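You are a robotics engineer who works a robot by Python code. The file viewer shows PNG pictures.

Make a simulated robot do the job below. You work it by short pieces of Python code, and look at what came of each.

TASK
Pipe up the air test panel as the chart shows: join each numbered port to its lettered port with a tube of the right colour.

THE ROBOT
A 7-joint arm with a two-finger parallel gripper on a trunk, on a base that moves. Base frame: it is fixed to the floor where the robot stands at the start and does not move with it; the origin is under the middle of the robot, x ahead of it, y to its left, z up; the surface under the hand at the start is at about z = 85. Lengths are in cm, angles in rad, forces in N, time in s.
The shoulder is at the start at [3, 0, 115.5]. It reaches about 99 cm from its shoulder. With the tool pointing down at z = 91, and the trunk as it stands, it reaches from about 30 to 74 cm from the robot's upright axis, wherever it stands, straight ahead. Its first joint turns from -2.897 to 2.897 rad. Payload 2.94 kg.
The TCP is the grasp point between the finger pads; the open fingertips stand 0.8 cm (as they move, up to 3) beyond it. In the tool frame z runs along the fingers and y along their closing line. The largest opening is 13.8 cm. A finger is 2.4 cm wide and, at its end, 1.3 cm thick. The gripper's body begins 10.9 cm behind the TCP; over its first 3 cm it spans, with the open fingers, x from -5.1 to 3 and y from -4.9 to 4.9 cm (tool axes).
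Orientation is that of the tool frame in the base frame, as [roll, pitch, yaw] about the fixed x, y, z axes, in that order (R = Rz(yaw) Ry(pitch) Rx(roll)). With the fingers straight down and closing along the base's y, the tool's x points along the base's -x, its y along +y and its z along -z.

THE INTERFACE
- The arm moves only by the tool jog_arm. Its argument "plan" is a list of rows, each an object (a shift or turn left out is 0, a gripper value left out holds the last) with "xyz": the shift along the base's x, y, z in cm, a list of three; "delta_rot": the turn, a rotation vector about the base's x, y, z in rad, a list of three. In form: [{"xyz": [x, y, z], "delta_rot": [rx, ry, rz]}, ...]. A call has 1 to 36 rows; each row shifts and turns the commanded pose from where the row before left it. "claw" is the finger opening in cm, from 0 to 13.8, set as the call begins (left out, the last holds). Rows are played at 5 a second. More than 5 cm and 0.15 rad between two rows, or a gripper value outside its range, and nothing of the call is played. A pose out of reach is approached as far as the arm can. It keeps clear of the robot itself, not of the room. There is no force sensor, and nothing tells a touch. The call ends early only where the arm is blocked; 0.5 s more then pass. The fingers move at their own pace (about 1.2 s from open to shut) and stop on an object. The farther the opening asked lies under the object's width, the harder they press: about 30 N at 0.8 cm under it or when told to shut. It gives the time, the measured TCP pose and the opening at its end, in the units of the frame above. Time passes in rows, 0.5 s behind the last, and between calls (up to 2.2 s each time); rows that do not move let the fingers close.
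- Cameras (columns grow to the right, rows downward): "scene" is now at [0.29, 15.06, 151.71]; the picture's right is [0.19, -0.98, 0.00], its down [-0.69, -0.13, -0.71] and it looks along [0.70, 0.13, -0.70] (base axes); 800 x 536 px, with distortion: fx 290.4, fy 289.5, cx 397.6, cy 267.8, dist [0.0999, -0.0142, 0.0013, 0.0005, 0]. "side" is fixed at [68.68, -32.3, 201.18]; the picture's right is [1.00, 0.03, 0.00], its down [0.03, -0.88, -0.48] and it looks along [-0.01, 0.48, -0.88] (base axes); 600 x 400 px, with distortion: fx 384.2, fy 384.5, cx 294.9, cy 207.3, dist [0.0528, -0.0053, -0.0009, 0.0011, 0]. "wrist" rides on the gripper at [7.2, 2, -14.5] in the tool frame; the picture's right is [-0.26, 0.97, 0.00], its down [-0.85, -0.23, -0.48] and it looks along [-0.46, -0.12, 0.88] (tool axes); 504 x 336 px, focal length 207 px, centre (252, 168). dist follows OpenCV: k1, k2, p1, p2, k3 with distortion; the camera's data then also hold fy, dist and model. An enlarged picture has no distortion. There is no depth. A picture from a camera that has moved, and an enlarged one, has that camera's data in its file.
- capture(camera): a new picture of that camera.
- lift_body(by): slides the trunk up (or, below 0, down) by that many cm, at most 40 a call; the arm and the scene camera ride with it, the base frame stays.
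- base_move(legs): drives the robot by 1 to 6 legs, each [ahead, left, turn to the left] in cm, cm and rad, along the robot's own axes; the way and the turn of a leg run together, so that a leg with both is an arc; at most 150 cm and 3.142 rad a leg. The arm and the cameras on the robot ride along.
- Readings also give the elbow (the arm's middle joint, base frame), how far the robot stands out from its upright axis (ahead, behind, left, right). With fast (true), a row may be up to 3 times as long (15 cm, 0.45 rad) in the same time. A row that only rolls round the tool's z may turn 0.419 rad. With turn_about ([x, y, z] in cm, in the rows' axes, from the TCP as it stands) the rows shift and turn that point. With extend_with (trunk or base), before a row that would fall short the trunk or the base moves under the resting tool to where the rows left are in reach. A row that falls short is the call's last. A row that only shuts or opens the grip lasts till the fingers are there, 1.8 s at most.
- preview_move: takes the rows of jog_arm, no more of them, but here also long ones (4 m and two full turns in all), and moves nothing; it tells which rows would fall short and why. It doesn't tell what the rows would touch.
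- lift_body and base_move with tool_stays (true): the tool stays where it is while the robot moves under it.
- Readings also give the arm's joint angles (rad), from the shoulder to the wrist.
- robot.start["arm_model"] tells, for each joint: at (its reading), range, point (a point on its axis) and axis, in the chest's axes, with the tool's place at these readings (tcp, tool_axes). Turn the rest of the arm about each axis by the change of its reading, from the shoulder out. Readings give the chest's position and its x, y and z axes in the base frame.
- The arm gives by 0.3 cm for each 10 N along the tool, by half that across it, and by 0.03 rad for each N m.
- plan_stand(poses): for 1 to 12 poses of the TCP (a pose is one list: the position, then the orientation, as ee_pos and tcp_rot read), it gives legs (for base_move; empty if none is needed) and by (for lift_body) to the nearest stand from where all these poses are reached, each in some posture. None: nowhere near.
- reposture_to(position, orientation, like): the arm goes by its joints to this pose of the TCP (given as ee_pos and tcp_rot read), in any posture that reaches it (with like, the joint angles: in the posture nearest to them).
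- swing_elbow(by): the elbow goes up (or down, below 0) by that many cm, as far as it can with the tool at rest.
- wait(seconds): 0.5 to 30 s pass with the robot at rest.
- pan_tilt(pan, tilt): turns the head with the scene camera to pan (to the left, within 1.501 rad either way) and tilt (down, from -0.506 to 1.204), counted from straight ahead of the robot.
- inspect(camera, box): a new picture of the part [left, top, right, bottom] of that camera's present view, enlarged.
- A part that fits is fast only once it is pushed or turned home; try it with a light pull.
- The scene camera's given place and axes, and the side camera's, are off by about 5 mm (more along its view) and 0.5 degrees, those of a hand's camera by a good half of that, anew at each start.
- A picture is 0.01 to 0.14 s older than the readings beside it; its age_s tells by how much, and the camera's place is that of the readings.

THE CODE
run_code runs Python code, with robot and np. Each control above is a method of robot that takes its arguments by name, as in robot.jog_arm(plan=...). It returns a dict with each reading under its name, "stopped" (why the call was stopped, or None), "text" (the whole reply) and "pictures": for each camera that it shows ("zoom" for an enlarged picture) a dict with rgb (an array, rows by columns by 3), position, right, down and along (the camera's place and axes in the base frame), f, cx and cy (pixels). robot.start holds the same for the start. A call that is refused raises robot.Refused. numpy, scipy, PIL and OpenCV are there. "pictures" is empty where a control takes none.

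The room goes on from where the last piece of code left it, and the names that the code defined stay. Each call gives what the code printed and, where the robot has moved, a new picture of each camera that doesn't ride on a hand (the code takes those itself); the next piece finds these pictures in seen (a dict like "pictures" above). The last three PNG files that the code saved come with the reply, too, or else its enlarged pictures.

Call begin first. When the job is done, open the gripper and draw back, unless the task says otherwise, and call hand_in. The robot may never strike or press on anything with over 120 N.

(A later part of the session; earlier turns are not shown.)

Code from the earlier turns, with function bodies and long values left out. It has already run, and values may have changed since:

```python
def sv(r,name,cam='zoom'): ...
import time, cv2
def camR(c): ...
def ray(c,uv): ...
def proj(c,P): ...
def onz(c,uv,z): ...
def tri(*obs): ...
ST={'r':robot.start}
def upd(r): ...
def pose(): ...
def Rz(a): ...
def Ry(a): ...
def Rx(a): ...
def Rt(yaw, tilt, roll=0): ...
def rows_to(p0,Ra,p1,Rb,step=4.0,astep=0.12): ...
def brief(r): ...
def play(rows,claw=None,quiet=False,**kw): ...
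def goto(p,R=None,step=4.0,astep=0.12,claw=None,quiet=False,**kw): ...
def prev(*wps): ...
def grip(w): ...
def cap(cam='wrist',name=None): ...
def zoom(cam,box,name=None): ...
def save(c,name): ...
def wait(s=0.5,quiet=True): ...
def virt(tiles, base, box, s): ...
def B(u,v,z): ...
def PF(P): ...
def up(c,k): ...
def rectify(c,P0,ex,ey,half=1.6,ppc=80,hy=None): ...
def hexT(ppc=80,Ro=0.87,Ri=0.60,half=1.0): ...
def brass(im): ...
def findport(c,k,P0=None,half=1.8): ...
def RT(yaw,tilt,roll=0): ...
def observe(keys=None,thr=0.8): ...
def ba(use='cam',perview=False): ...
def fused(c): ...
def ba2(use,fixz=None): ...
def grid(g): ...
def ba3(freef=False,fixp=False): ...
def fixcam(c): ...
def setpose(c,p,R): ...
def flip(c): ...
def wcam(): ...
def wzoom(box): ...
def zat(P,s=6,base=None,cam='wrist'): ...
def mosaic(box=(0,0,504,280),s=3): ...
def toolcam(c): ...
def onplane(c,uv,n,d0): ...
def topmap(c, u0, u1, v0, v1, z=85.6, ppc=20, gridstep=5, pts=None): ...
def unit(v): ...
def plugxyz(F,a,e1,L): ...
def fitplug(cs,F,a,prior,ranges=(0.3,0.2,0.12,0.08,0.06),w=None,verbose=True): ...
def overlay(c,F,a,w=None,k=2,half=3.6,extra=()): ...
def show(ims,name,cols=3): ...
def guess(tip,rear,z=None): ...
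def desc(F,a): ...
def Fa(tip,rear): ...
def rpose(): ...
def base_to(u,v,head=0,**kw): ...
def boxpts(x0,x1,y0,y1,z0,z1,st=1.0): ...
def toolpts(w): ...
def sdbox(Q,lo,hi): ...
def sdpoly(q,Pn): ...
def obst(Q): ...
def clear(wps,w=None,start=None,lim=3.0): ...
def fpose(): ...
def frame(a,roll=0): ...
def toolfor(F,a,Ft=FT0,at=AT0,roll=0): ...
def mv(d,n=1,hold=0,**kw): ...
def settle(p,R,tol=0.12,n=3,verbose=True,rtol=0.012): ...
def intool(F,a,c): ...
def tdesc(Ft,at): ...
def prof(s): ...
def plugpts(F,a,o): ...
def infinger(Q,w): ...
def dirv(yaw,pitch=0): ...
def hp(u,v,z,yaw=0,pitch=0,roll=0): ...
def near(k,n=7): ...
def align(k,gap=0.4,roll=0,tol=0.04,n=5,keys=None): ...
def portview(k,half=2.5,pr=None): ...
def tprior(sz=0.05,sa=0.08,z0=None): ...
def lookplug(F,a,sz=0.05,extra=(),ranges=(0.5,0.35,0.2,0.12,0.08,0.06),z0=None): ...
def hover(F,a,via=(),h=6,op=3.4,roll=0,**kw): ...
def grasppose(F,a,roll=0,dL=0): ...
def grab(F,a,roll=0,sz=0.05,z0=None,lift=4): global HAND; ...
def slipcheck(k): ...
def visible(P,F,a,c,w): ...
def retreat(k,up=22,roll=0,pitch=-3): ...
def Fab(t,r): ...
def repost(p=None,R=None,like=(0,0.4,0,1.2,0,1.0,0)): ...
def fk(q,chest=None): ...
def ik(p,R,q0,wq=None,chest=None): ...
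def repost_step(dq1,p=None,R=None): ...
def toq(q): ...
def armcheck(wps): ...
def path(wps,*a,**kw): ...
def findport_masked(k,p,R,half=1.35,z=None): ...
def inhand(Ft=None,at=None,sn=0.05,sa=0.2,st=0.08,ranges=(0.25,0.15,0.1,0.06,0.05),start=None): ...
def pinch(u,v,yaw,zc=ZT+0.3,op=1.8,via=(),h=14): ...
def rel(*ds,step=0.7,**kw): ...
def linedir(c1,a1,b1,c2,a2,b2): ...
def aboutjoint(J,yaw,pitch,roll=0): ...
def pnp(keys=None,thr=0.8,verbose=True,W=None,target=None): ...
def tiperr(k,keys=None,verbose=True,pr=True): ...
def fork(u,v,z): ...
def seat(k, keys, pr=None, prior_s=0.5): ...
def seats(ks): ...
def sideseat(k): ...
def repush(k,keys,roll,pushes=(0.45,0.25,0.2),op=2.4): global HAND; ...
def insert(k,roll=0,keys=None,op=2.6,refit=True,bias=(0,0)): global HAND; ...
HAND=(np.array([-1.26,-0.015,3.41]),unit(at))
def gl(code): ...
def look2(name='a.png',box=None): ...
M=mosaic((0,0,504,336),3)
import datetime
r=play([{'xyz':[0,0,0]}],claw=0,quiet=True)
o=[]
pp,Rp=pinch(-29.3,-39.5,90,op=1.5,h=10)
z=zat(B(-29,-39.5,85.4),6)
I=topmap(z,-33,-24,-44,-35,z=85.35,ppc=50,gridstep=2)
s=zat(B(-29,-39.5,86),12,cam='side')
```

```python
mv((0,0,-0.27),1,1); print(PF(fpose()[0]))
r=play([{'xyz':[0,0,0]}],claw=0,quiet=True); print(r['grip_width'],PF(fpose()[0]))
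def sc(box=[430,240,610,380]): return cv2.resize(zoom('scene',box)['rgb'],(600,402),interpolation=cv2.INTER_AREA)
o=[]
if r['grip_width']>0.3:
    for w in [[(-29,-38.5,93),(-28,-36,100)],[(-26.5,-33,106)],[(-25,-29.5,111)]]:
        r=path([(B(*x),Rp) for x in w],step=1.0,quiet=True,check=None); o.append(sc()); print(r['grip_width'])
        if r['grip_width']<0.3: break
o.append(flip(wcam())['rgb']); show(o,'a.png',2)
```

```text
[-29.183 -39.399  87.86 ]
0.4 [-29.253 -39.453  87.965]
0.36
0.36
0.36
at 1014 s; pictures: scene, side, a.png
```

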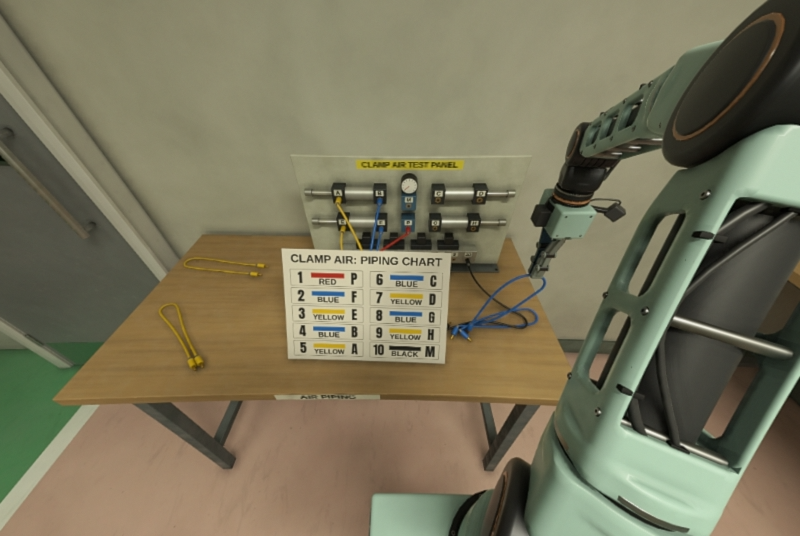

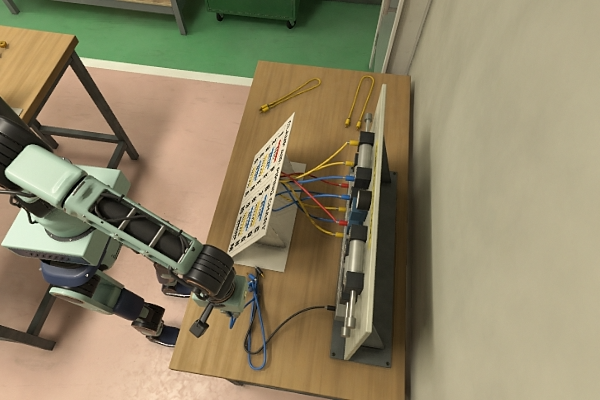

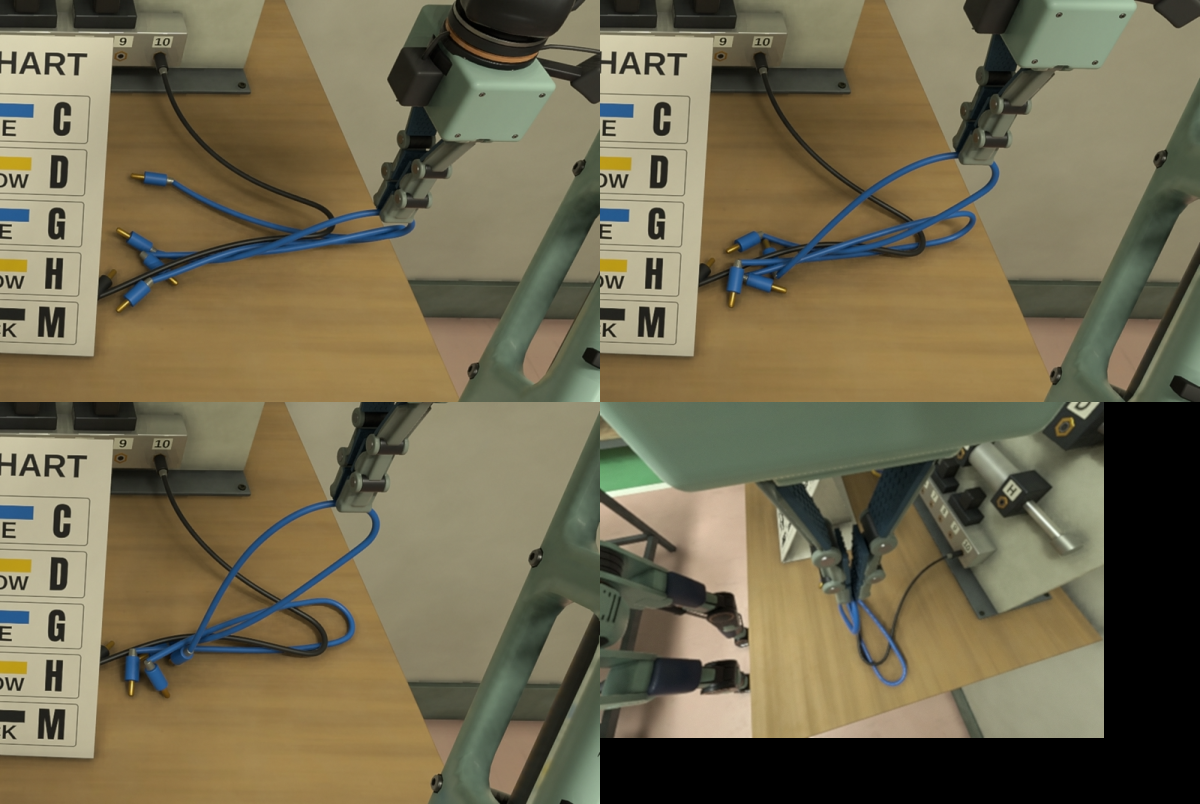

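```python
o=[]
for w in [[(-24,-27,115)],[(-23.5,-26,118.5)],[(-23,-25,123)]]:
    r=path([(B(*x),Rp) for x in w],step=0.8,quiet=True,check=None); o.append(sc([430,220,610,380])); print(r['grip_width'])
o.append(flip(wcam())['rgb']); show(o,'a.png',2)
```

```text
0.32
0.32
0.32
at 1021 s; pictures: scene, side, a.png
```

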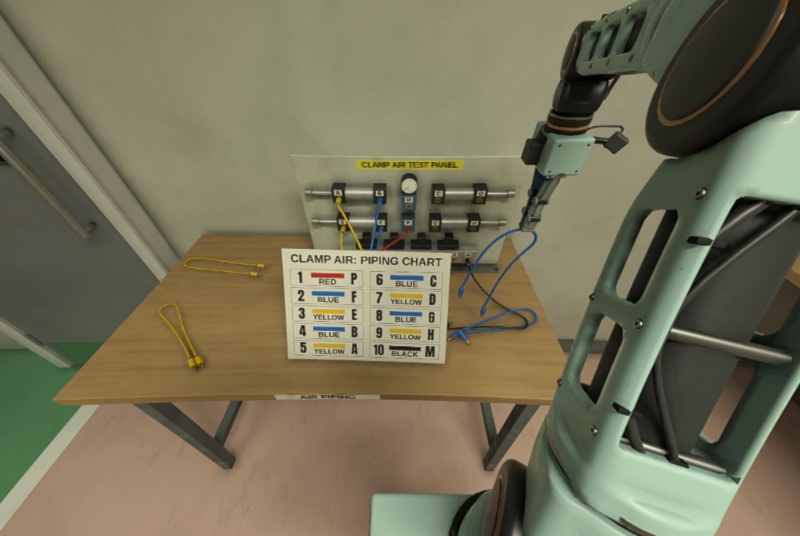

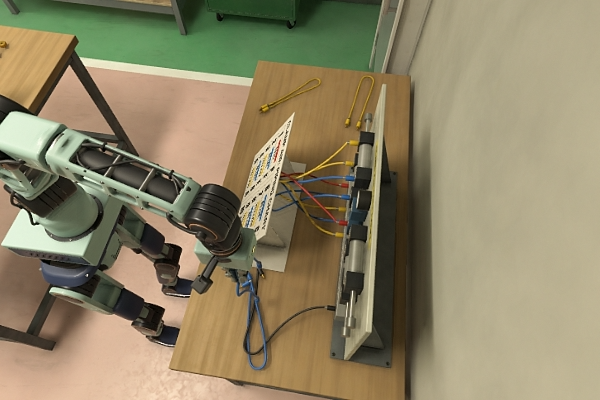

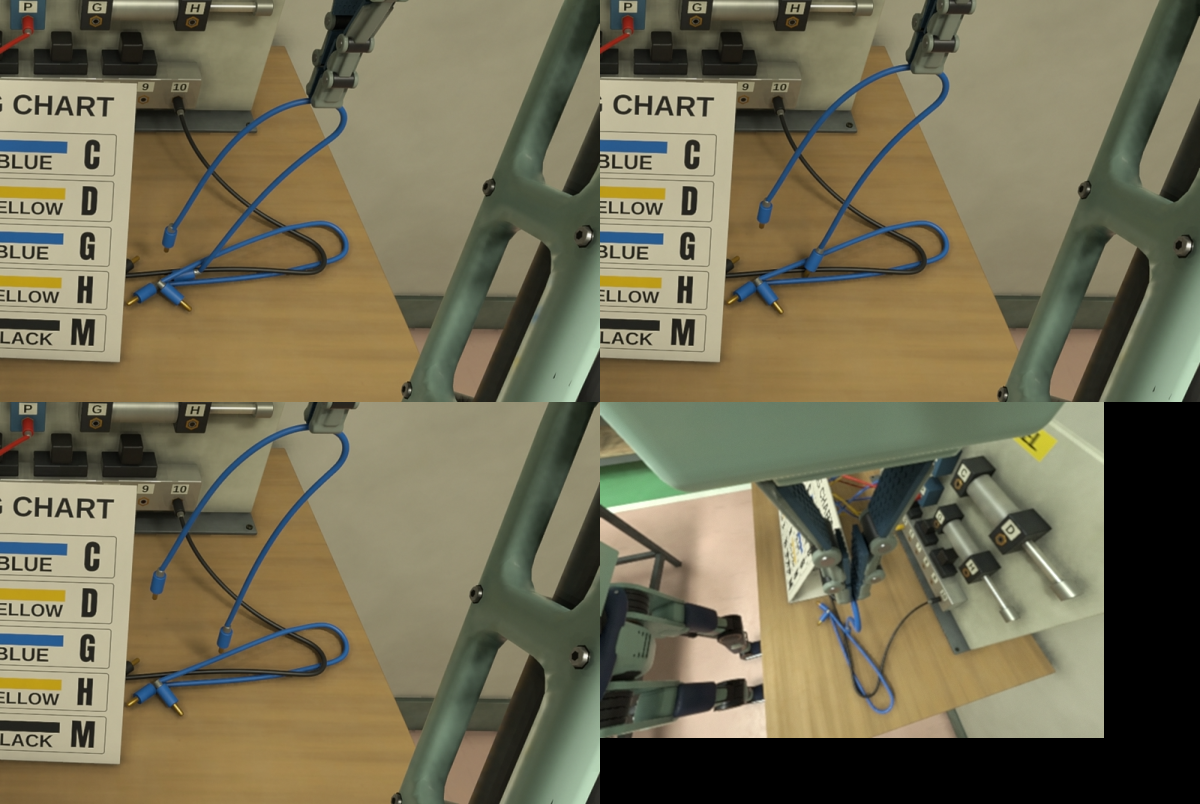

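```python
p,R=pose(); tip=p+R@[0,0,2.8]
z=zat(tip,6); s=zat(tip,16,cam='scene'); z2=zat(B(-25,-26,85.5),4)
show([z['rgb'],cv2.resize(s['rgb'],(504,336)),np.array(topmap(z2,-36,-14,-42,-8,z=85.5,ppc=20))],'a.png'); print(ST['r']['grip_width'])
```

```text
0.32
at 1024 s; pictures: none, as the robot has not moved
```

```python
import os
print(os.path.getmtime('a.png'), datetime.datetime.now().timestamp())
show([z['rgb'],cv2.resize(s['rgb'],(504,336)),np.array(topmap(z2,-36,-14,-42,-8,z=85.5,ppc=20))],'c.png')
```

```text
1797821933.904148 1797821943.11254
at 1024 s; pictures: none, as the robot has not moved
```

```python
show([z['rgb'],cv2.resize(s['rgb'],(504,336)),np.array(topmap(z2,-36,-14,-42,-8,z=85.5,ppc=20))],'c.png',2)
```

```text
at 1024 s; pictures: c.png
```

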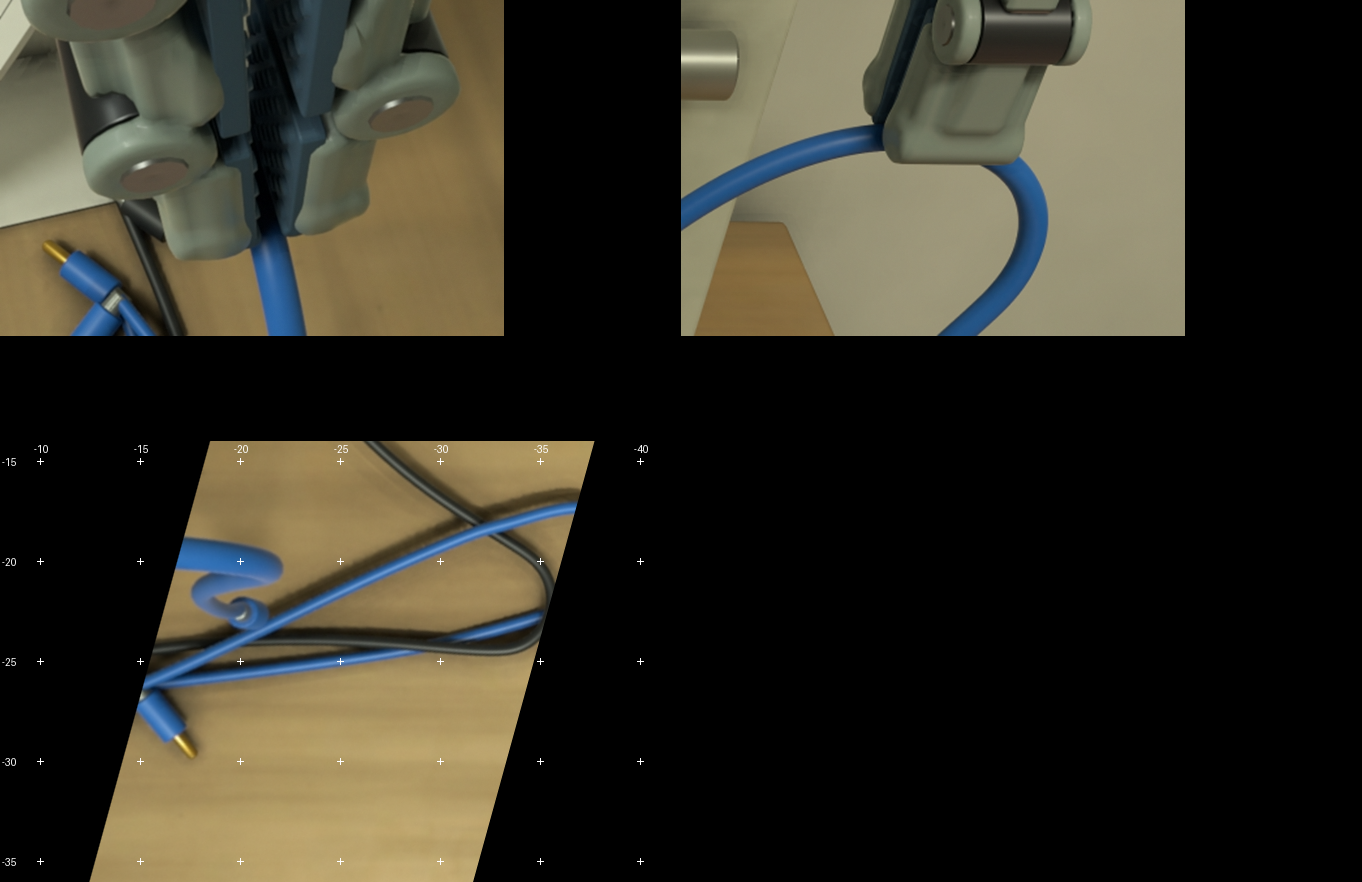

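```python
Rq=RT(88,0)
r=path([(B(-16,-24,123),Rq),(B(-10,-18,122),Rq),(B(-9.5,-12.5,120),Rq)],step=1.5,quiet=True,check=0.5); wait(1); print(r['grip_width'])
Cs=zoom('scene',[380,180,560,340]); S=zoom('side',[260,190,380,330]); show([cv2.resize(Cs['rgb'],(600,402)),S['rgb']],'a.png')
```

```text
clear: {}
0.28
at 1031 s; pictures: scene, side, a.png
```

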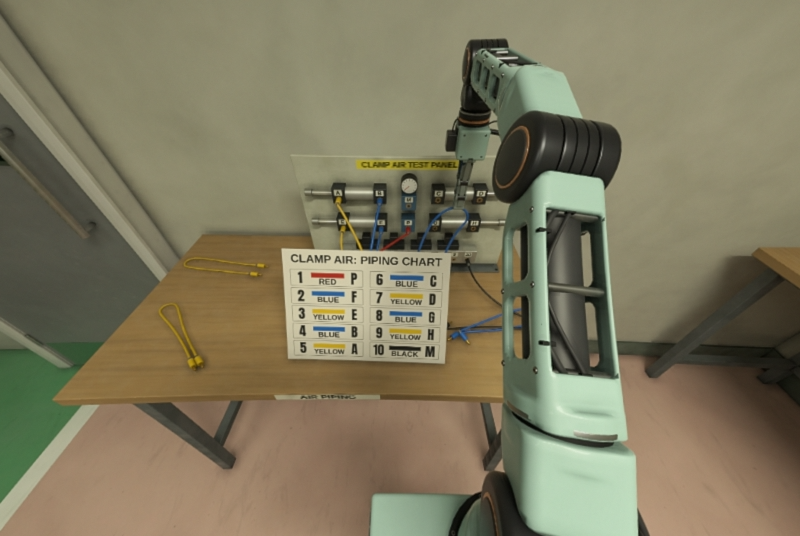

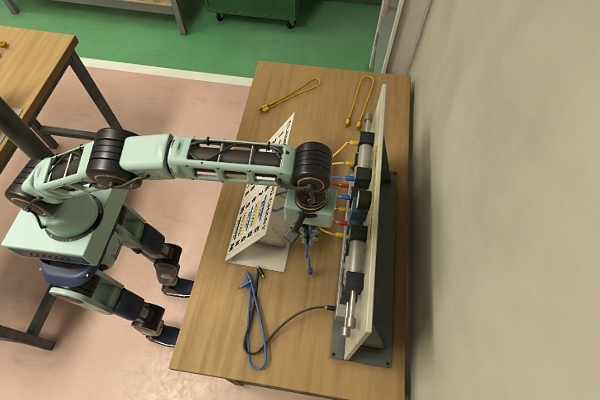

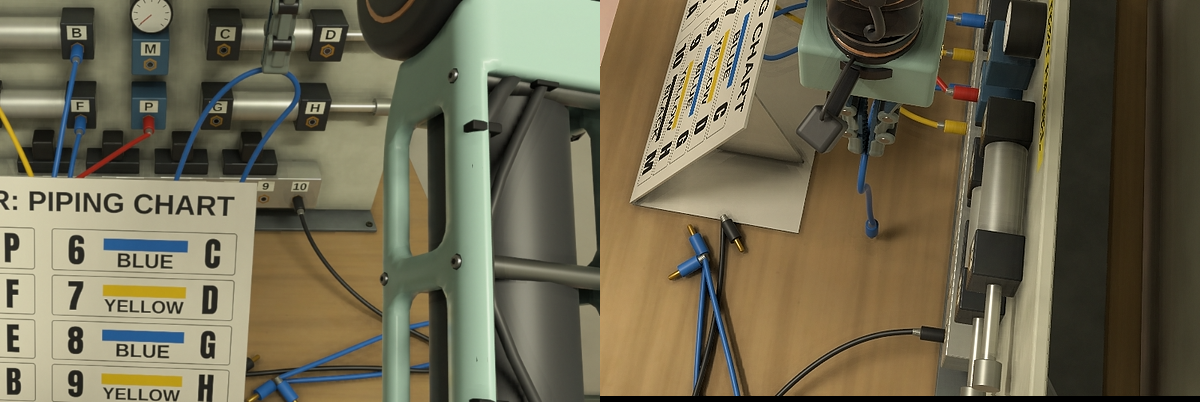

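```python
r=path([(B(-9.5,-13,117.3),Rq),(B(-9.5,-19,114.5),Rq),(B(-9.7,-26,109),Rq),(B(-10,-32,101),Rq),(B(-10,-36,93.5),Rq),(B(-10,-37.5,88.6),Rq)],step=1.8,quiet=True,check=0.2); print(r['grip_width'])
S=zoom('side',[230,240,370,390]); show([S['rgb'],flip(wcam())['rgb']],'a.png')
```

```text
clear: {'tip-table': (0.56, 5)}
0.28
at 1039 s; pictures: scene, side, a.png
```

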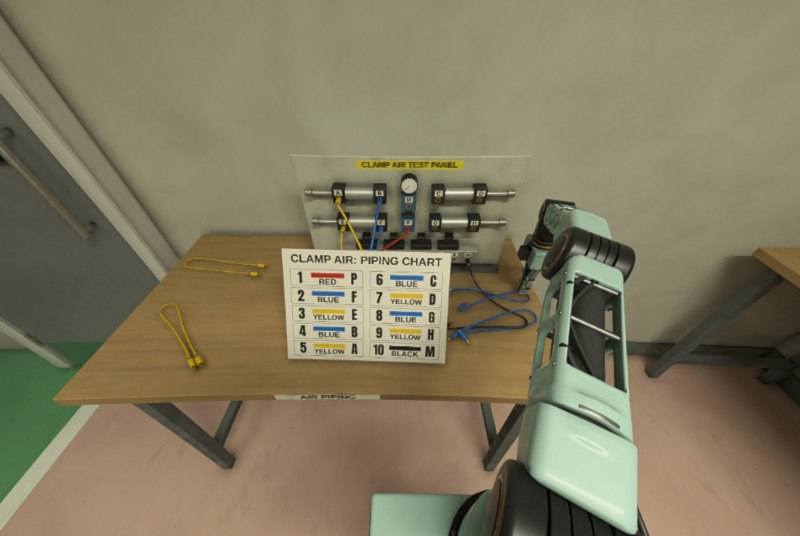

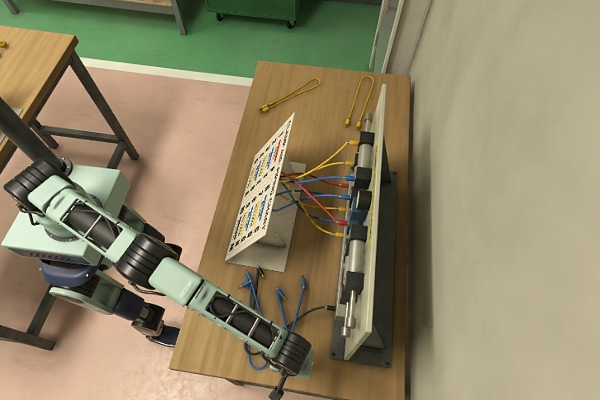

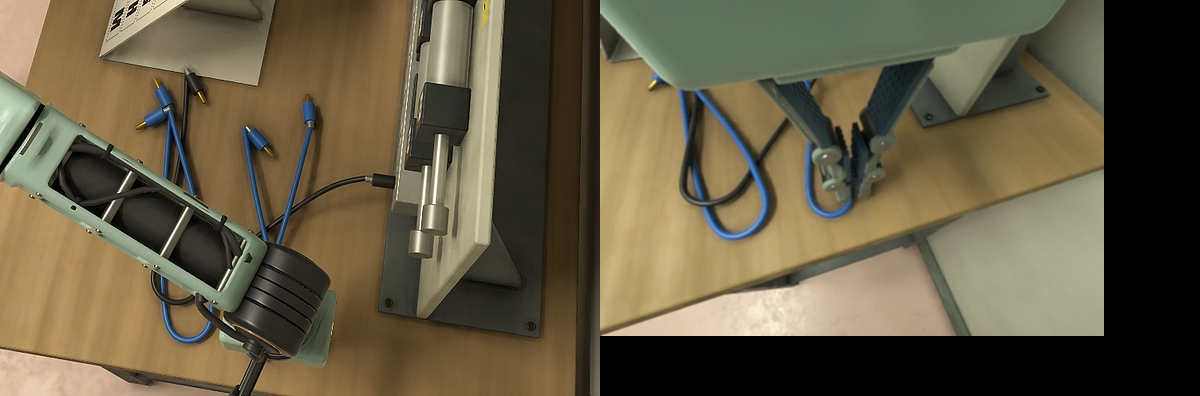

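```python
grip(2.0); rel((0,0,8),step=1.5,check=None)
path([(B(-17,-30,108),RT(45,0)),(B(-19,-26,110),RT(0,0))],quiet=True,check=0.5,claw=None); grip(13.8); wait(0.5)
def survey(u0=-40,u1=0,v0=-46,v1=-2,name='a.png',ppc=22):
    global M
    M=mosaic((0,0,504,336),3); topmap(M,u0,u1,v0,v1,z=85.4,ppc=ppc).save(name)
survey()
```

```text
t 1039.7 p [67.18, -20.07, 88.43] rot [3.138, -0.002, -1.729] g 1.95 q [0.473, 1.361, 0.213, 0.632, -0.229, 1.166, -1.861] el [37.31, -5.09, 126.42]  
clear: {}
t 1046.0 p [59.05, -7.55, 110.02] rot [-3.141, 0.002, 3.019] g 13.78 q [0.244, 0.616, -0.063, 1.41, 0.04, 1.115, -0.3] el [28.66, 5.99, 149.62]
at 1047 s; pictures: scene, side, a.png
```

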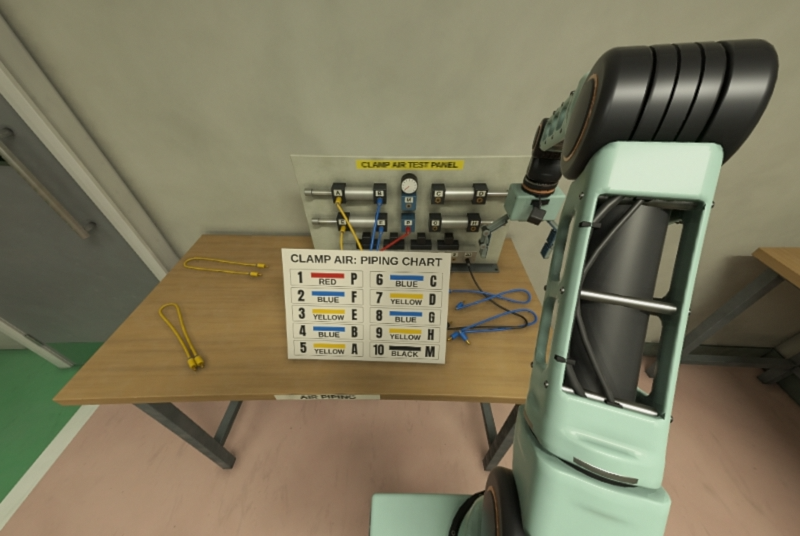

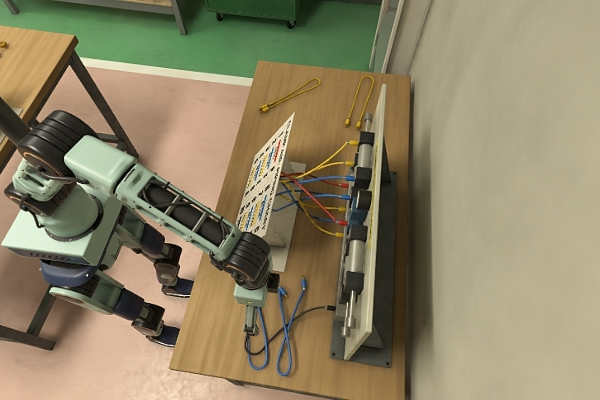

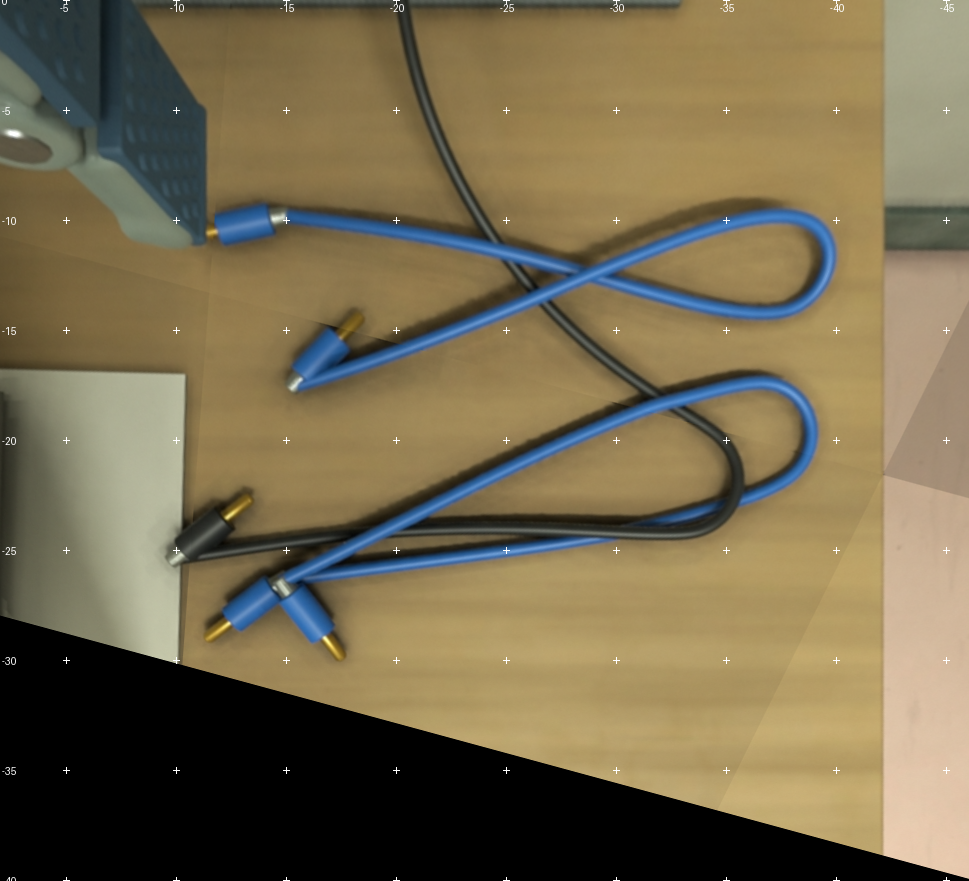

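```python
F,a=Fa((-10.6,-10.5),(-9.75,-15.0))
F,a,z=hover(F,a,via=[(B(-13,-20,110),RT(55,10))],op=3.0)
grab(F,a,lift=3)
```

```text
clear: {'wrist-panel': (1.8, 2)}
fit n 79 med err 0.006 out 1 sd [0.006 0.03  0.041 0.004 0.006]
   F [-10.39 -12.06  85.78] yaw 102.2 pitch 1.1
fit n 77 med err 0.008 out 1 sd [0.006 0.037 0.039 0.004 0.006]
   F [-10.31 -12.06  85.77] yaw 102.3 pitch 0.7
fit n 77 med err 0.008 out 1 sd [0.006 0.041 0.038 0.004 0.006]
   F [-10.34 -12.13  85.73] yaw 102.3 pitch 0.3
   before closing Ft [-1.19  0.08  3.3 ] tilt 20.1 yaw 0.4
   grip 1.35
fit n 50 med err 0.01 out 1 sd [0.028 0.011 0.054 0.007 0.007]
Ft [-1.18  0.07  3.32] tilt 20.1 yaw 0.9 tip [-2.5   0.09  3.8 ]
at 1057 s; pictures: scene, side, a.png
```

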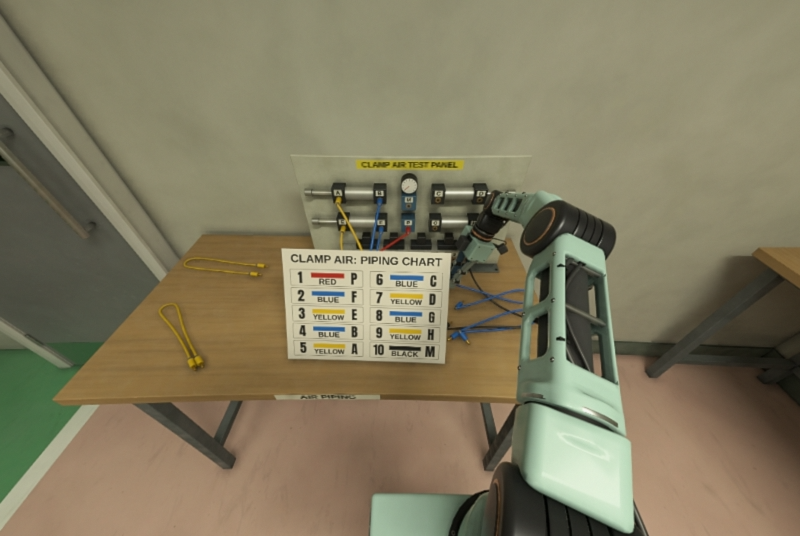

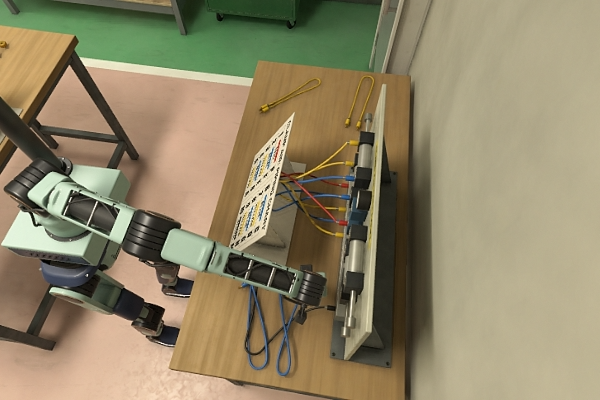

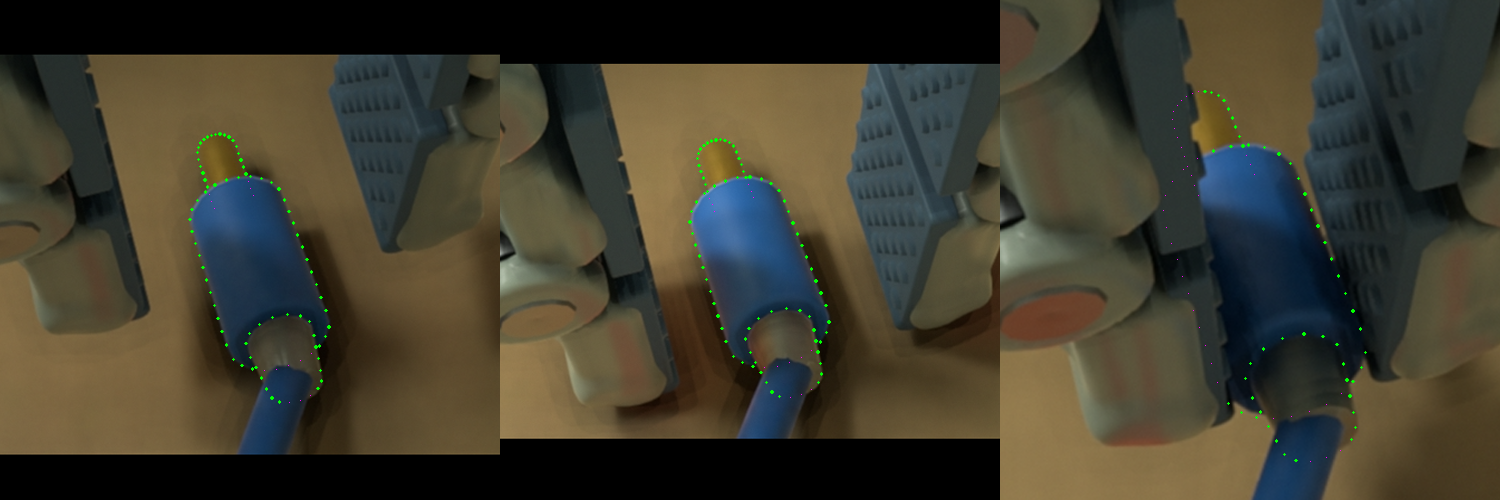

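```python
path([aboutjoint((-10.3,-15.2,90),82,0)],step=1,quiet=True,check=0.3); wait(2); o=[cv2.resize(flip(wcam())['rgb'],(600,400))]
path([hp(-11,-13,98,82,12),hp(-12,-15,110,80,20)],step=1.5,quiet=True,check=0.5); o.append(sc([400,170,640,380]))
path([hp(-13,-18,126,72,24)],step=1.5,quiet=True,check=0.5); o.append(sc([400,120,680,380]))
path([hp(-13,-19,135,55,26),hp(-13,-20,143,35,28)],step=1.5,quiet=True,check=0.5); wait(1); o.append(sc([380,60,720,380])); show(o,'a.png',2); print(ST['r']['joint angles'])
```

```text
clear: {'wrist-panel': (1.92, 0)}
clear: {}
clear: {}
clear: {}
[0.908, 0.288, 0.539, 1.23, 0.578, 1.215, -1.079]
at 1071 s; pictures: scene, side, a.png
```

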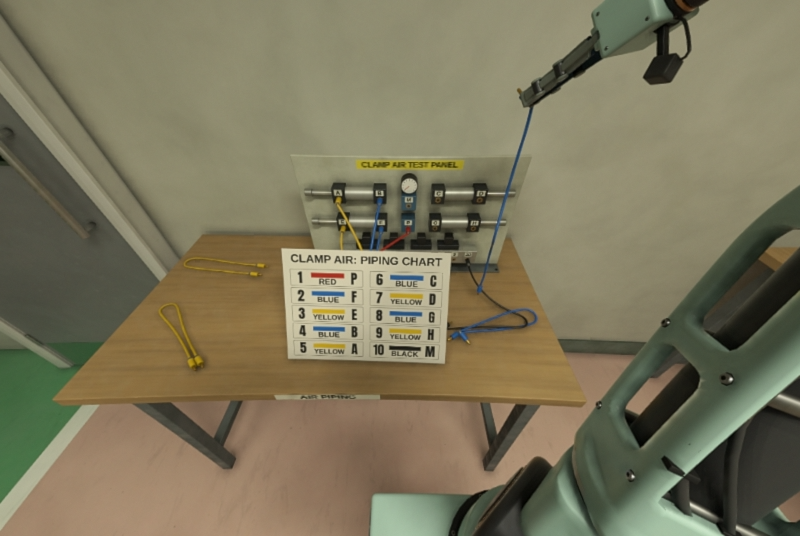

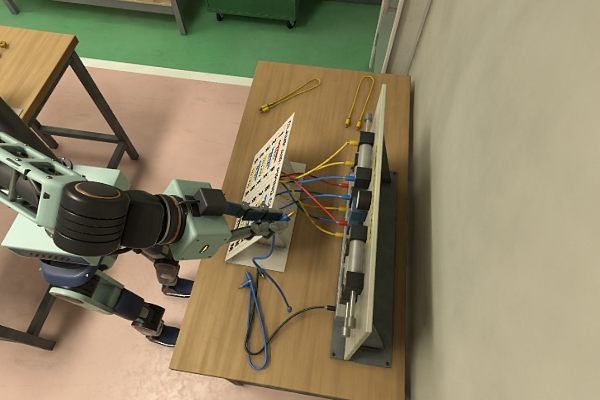

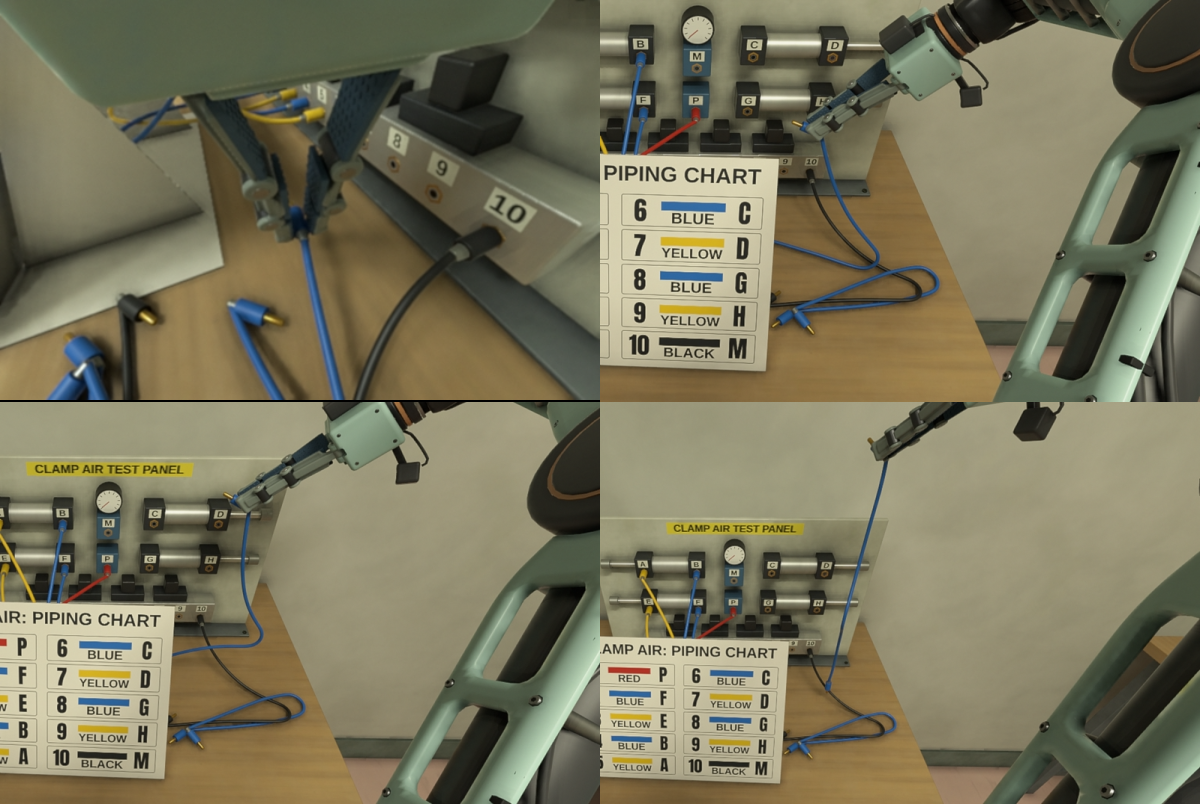

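```python
path([hp(-13,-21,146,25,30)],step=1.5,quiet=True,check=0.5); wait(2)
Cs=zoom('scene',[380,50,700,330]); S=zoom('side',[210,190,350,350]); save(Cs,'a.png'); save(S,'b.png'); print(ST['r']['joint angles'])
```

```text
arm: min q2 0.16 forearm-chart 9.0
clear: {}
[0.911, 0.187, 0.511, 1.286, 0.593, 1.124, -0.941]
at 1077 s; pictures: scene, side, a.png, b.png
```

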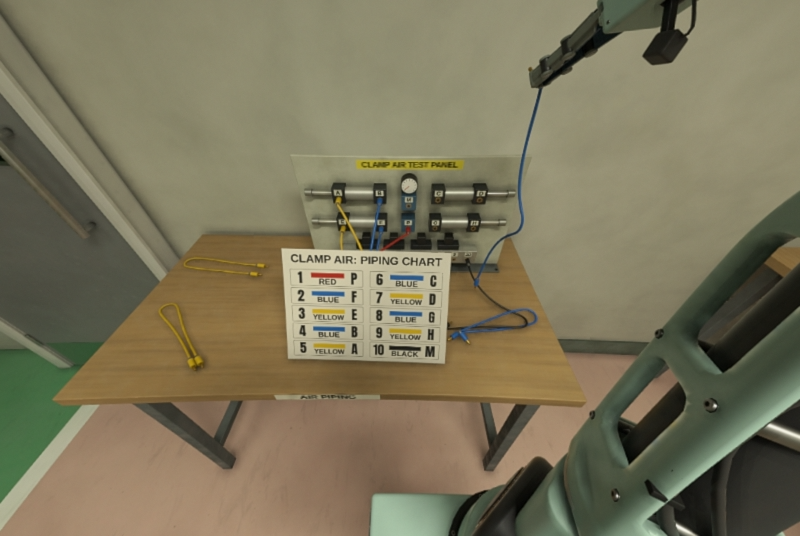

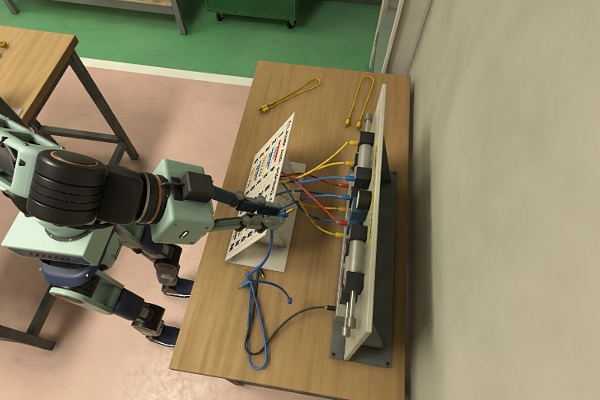

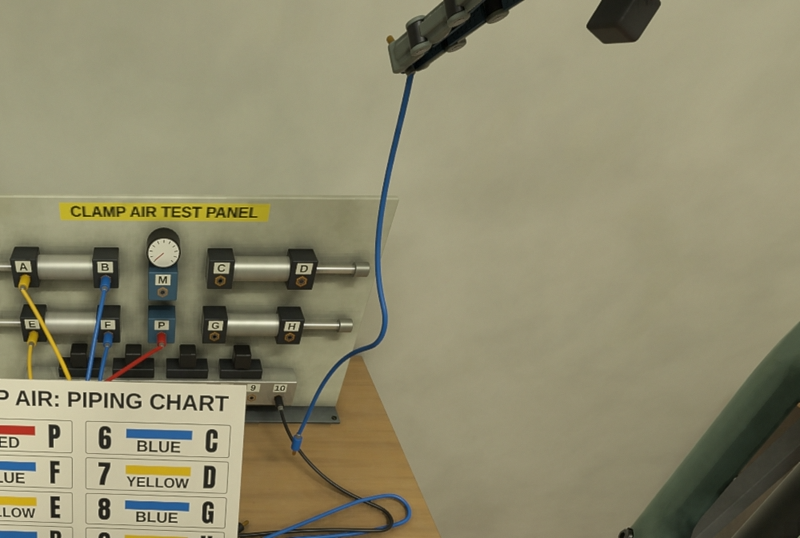

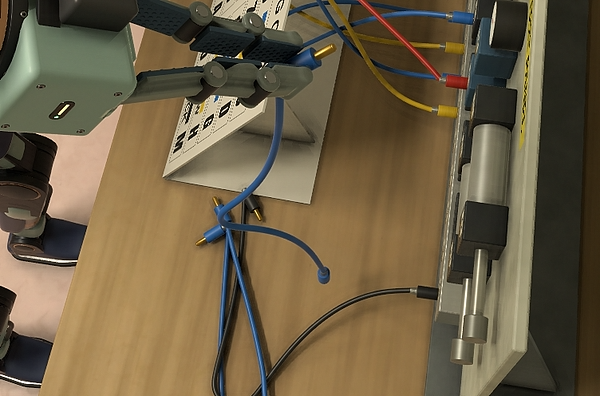

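```python
path([hp(-10,-24,146,0,28),hp(-7,-28,146,-35,25)],step=1.5,astep=0.08,quiet=True,check=0.5); wait(3)
Cs=zoom('scene',[380,50,700,330]); S=zoom('side',[220,210,360,370]); save(Cs,'a.png'); save(S,'b.png'); print(ST['r']['joint angles'])
```

```text
arm: min q2 0.12 forearm-chart 9.0
clear: {}
[0.276, 0.349, 0.284, 0.988, -0.555, 1.164, 0.649]
at 1084 s; pictures: scene, side, a.png, b.png
```

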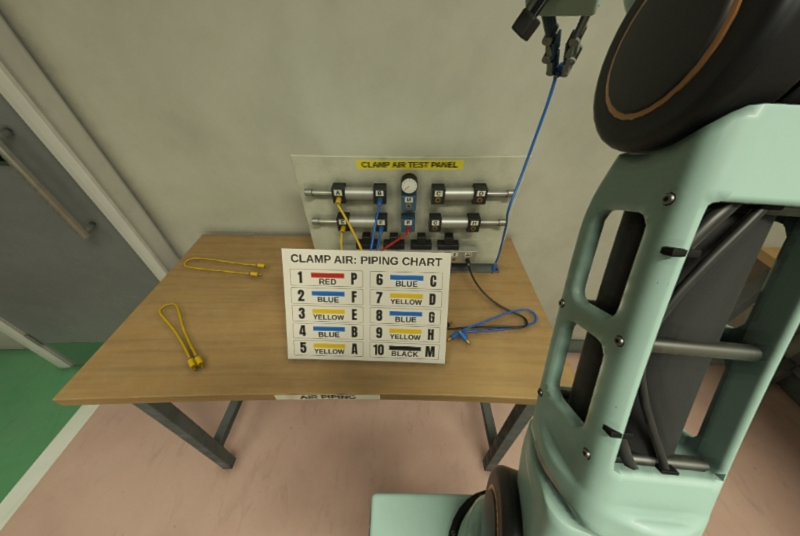

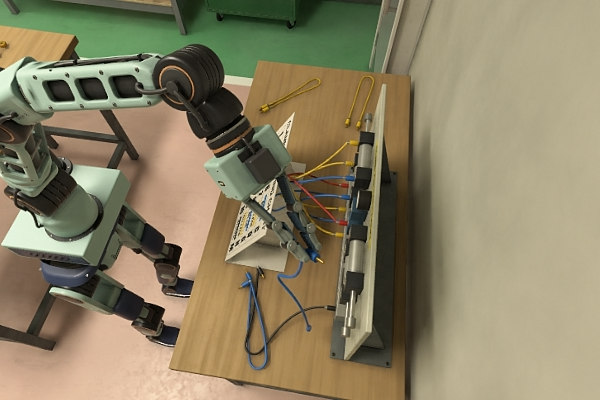

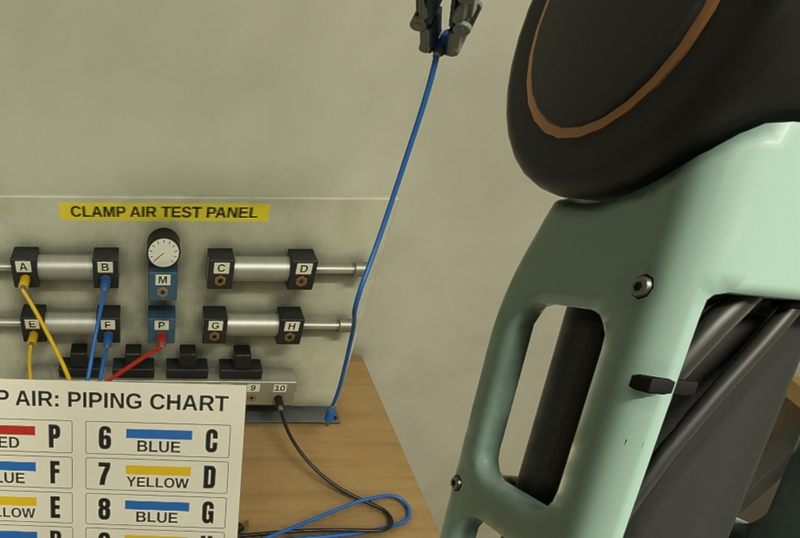

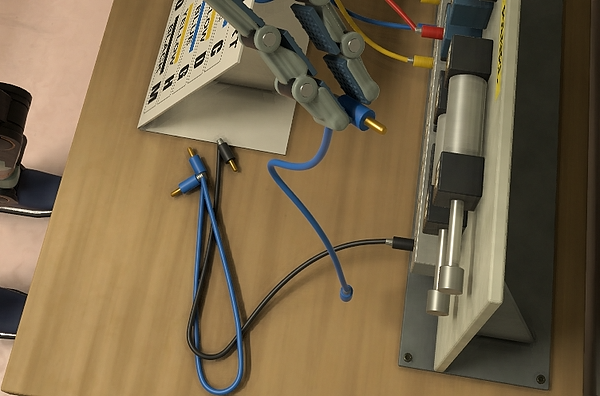

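```python
path([hp(-8,-32,144.5,-62,22)],step=1.5,astep=0.08,quiet=True,check=0.5); wait(3)
Cs=zoom('scene',[440,170,600,320]); S=zoom('side',[250,250,350,370]); save(Cs,'a.png'); save(S,'b.png'); print(ST['r']['joint angles'])
```

```text
clear: {}
[0.084, 0.724, 0.127, 0.358, -0.728, 1.635, 0.894]
at 1089 s; pictures: scene, side, a.png, b.png
```

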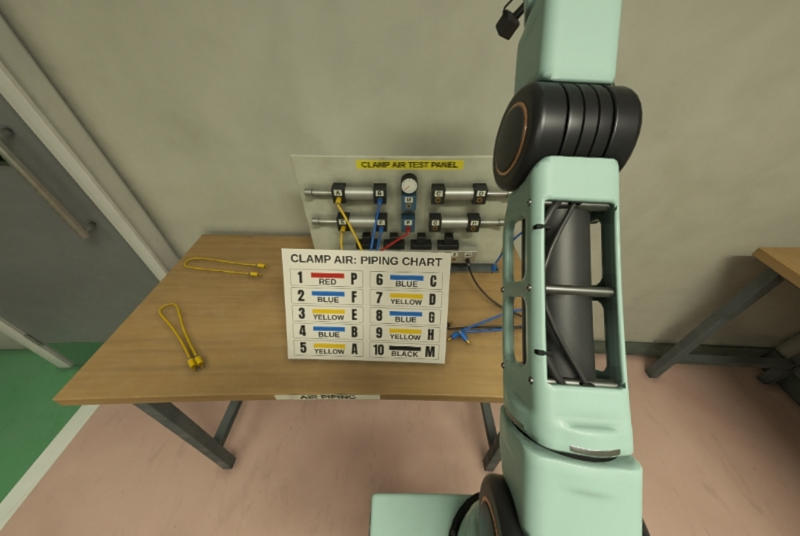

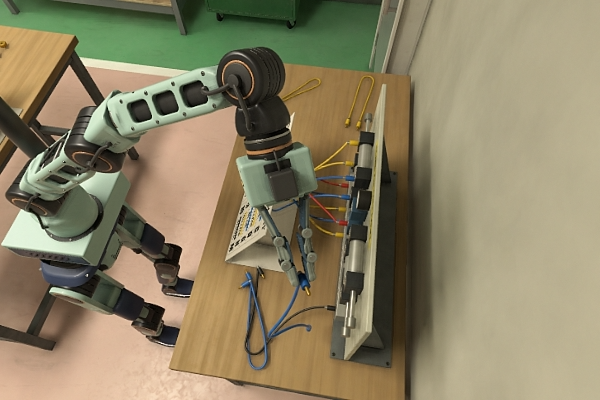

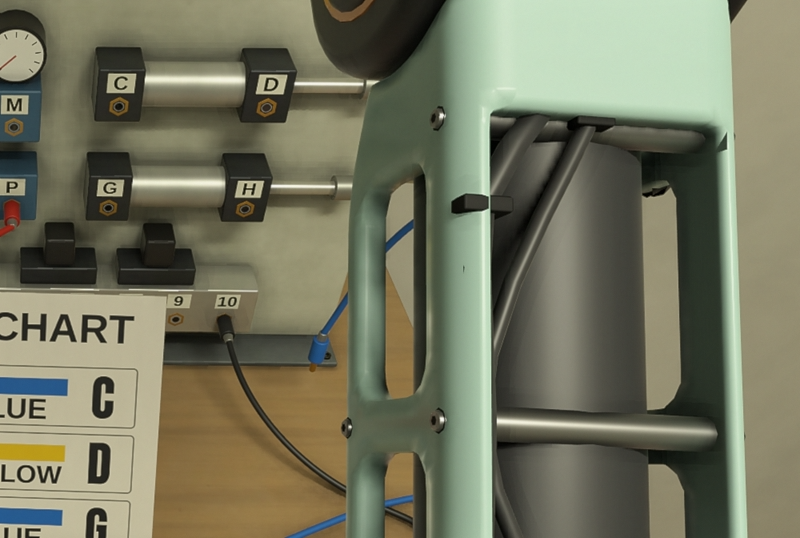

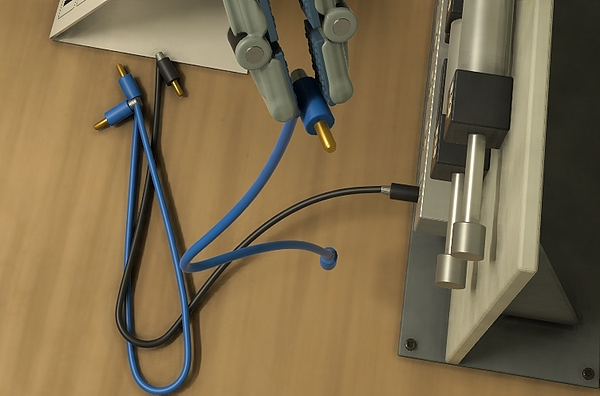

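```python
o=[]
for i in range(6):
    o.append(cv2.resize(zoom('side',[250,250,350,370])['rgb'],(450,297))); wait(0.6)
show(o,'a.png',3)
```

```text
at 1094 s; pictures: scene, side, a.png
```

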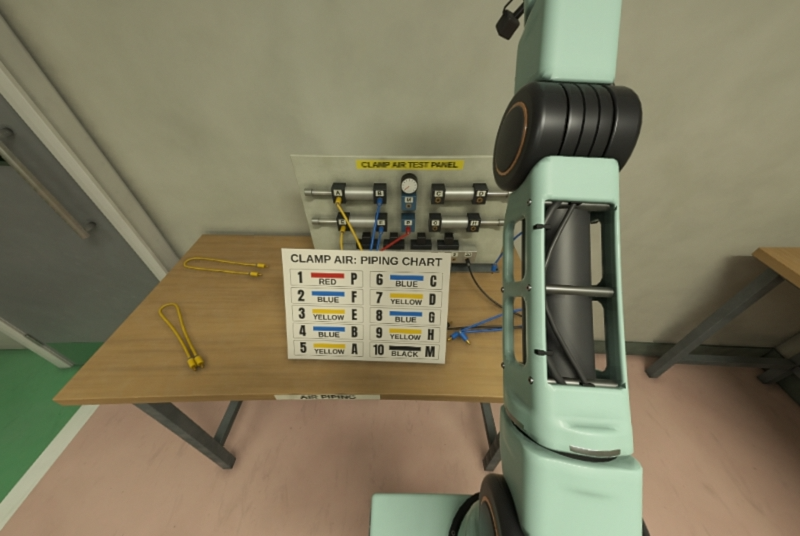

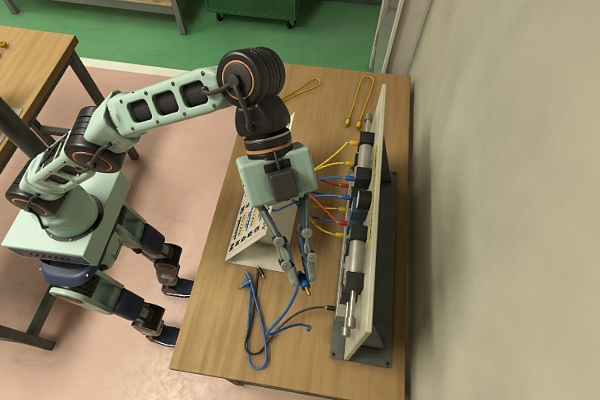

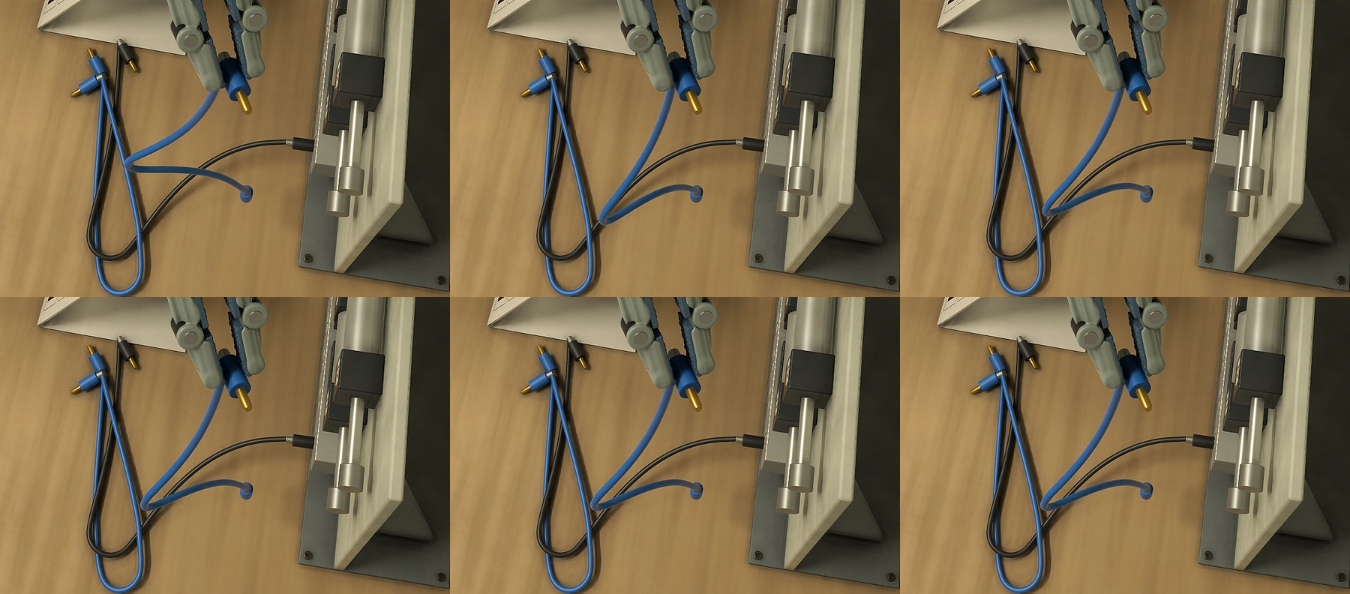

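```python
Cs=zoom('scene',[470,250,520,290]); S=zoom('side',[290,310,326,340]); show([Cs['rgb'],S['rgb']],'a.png')
P,er=tri((seen['scene'],(494.5,272.5)),(seen['side'],(307.5,326))); print(PF(P),er); p,R=pose(); print(PF(p+R@(HAND[0]-3.2*HAND[1])))
```

```text
[ -6.925 -27.249  92.762] [0.73, 0.73]
[ -9.384 -29.491 143.328]
at 1094 s; pictures: a.png
```

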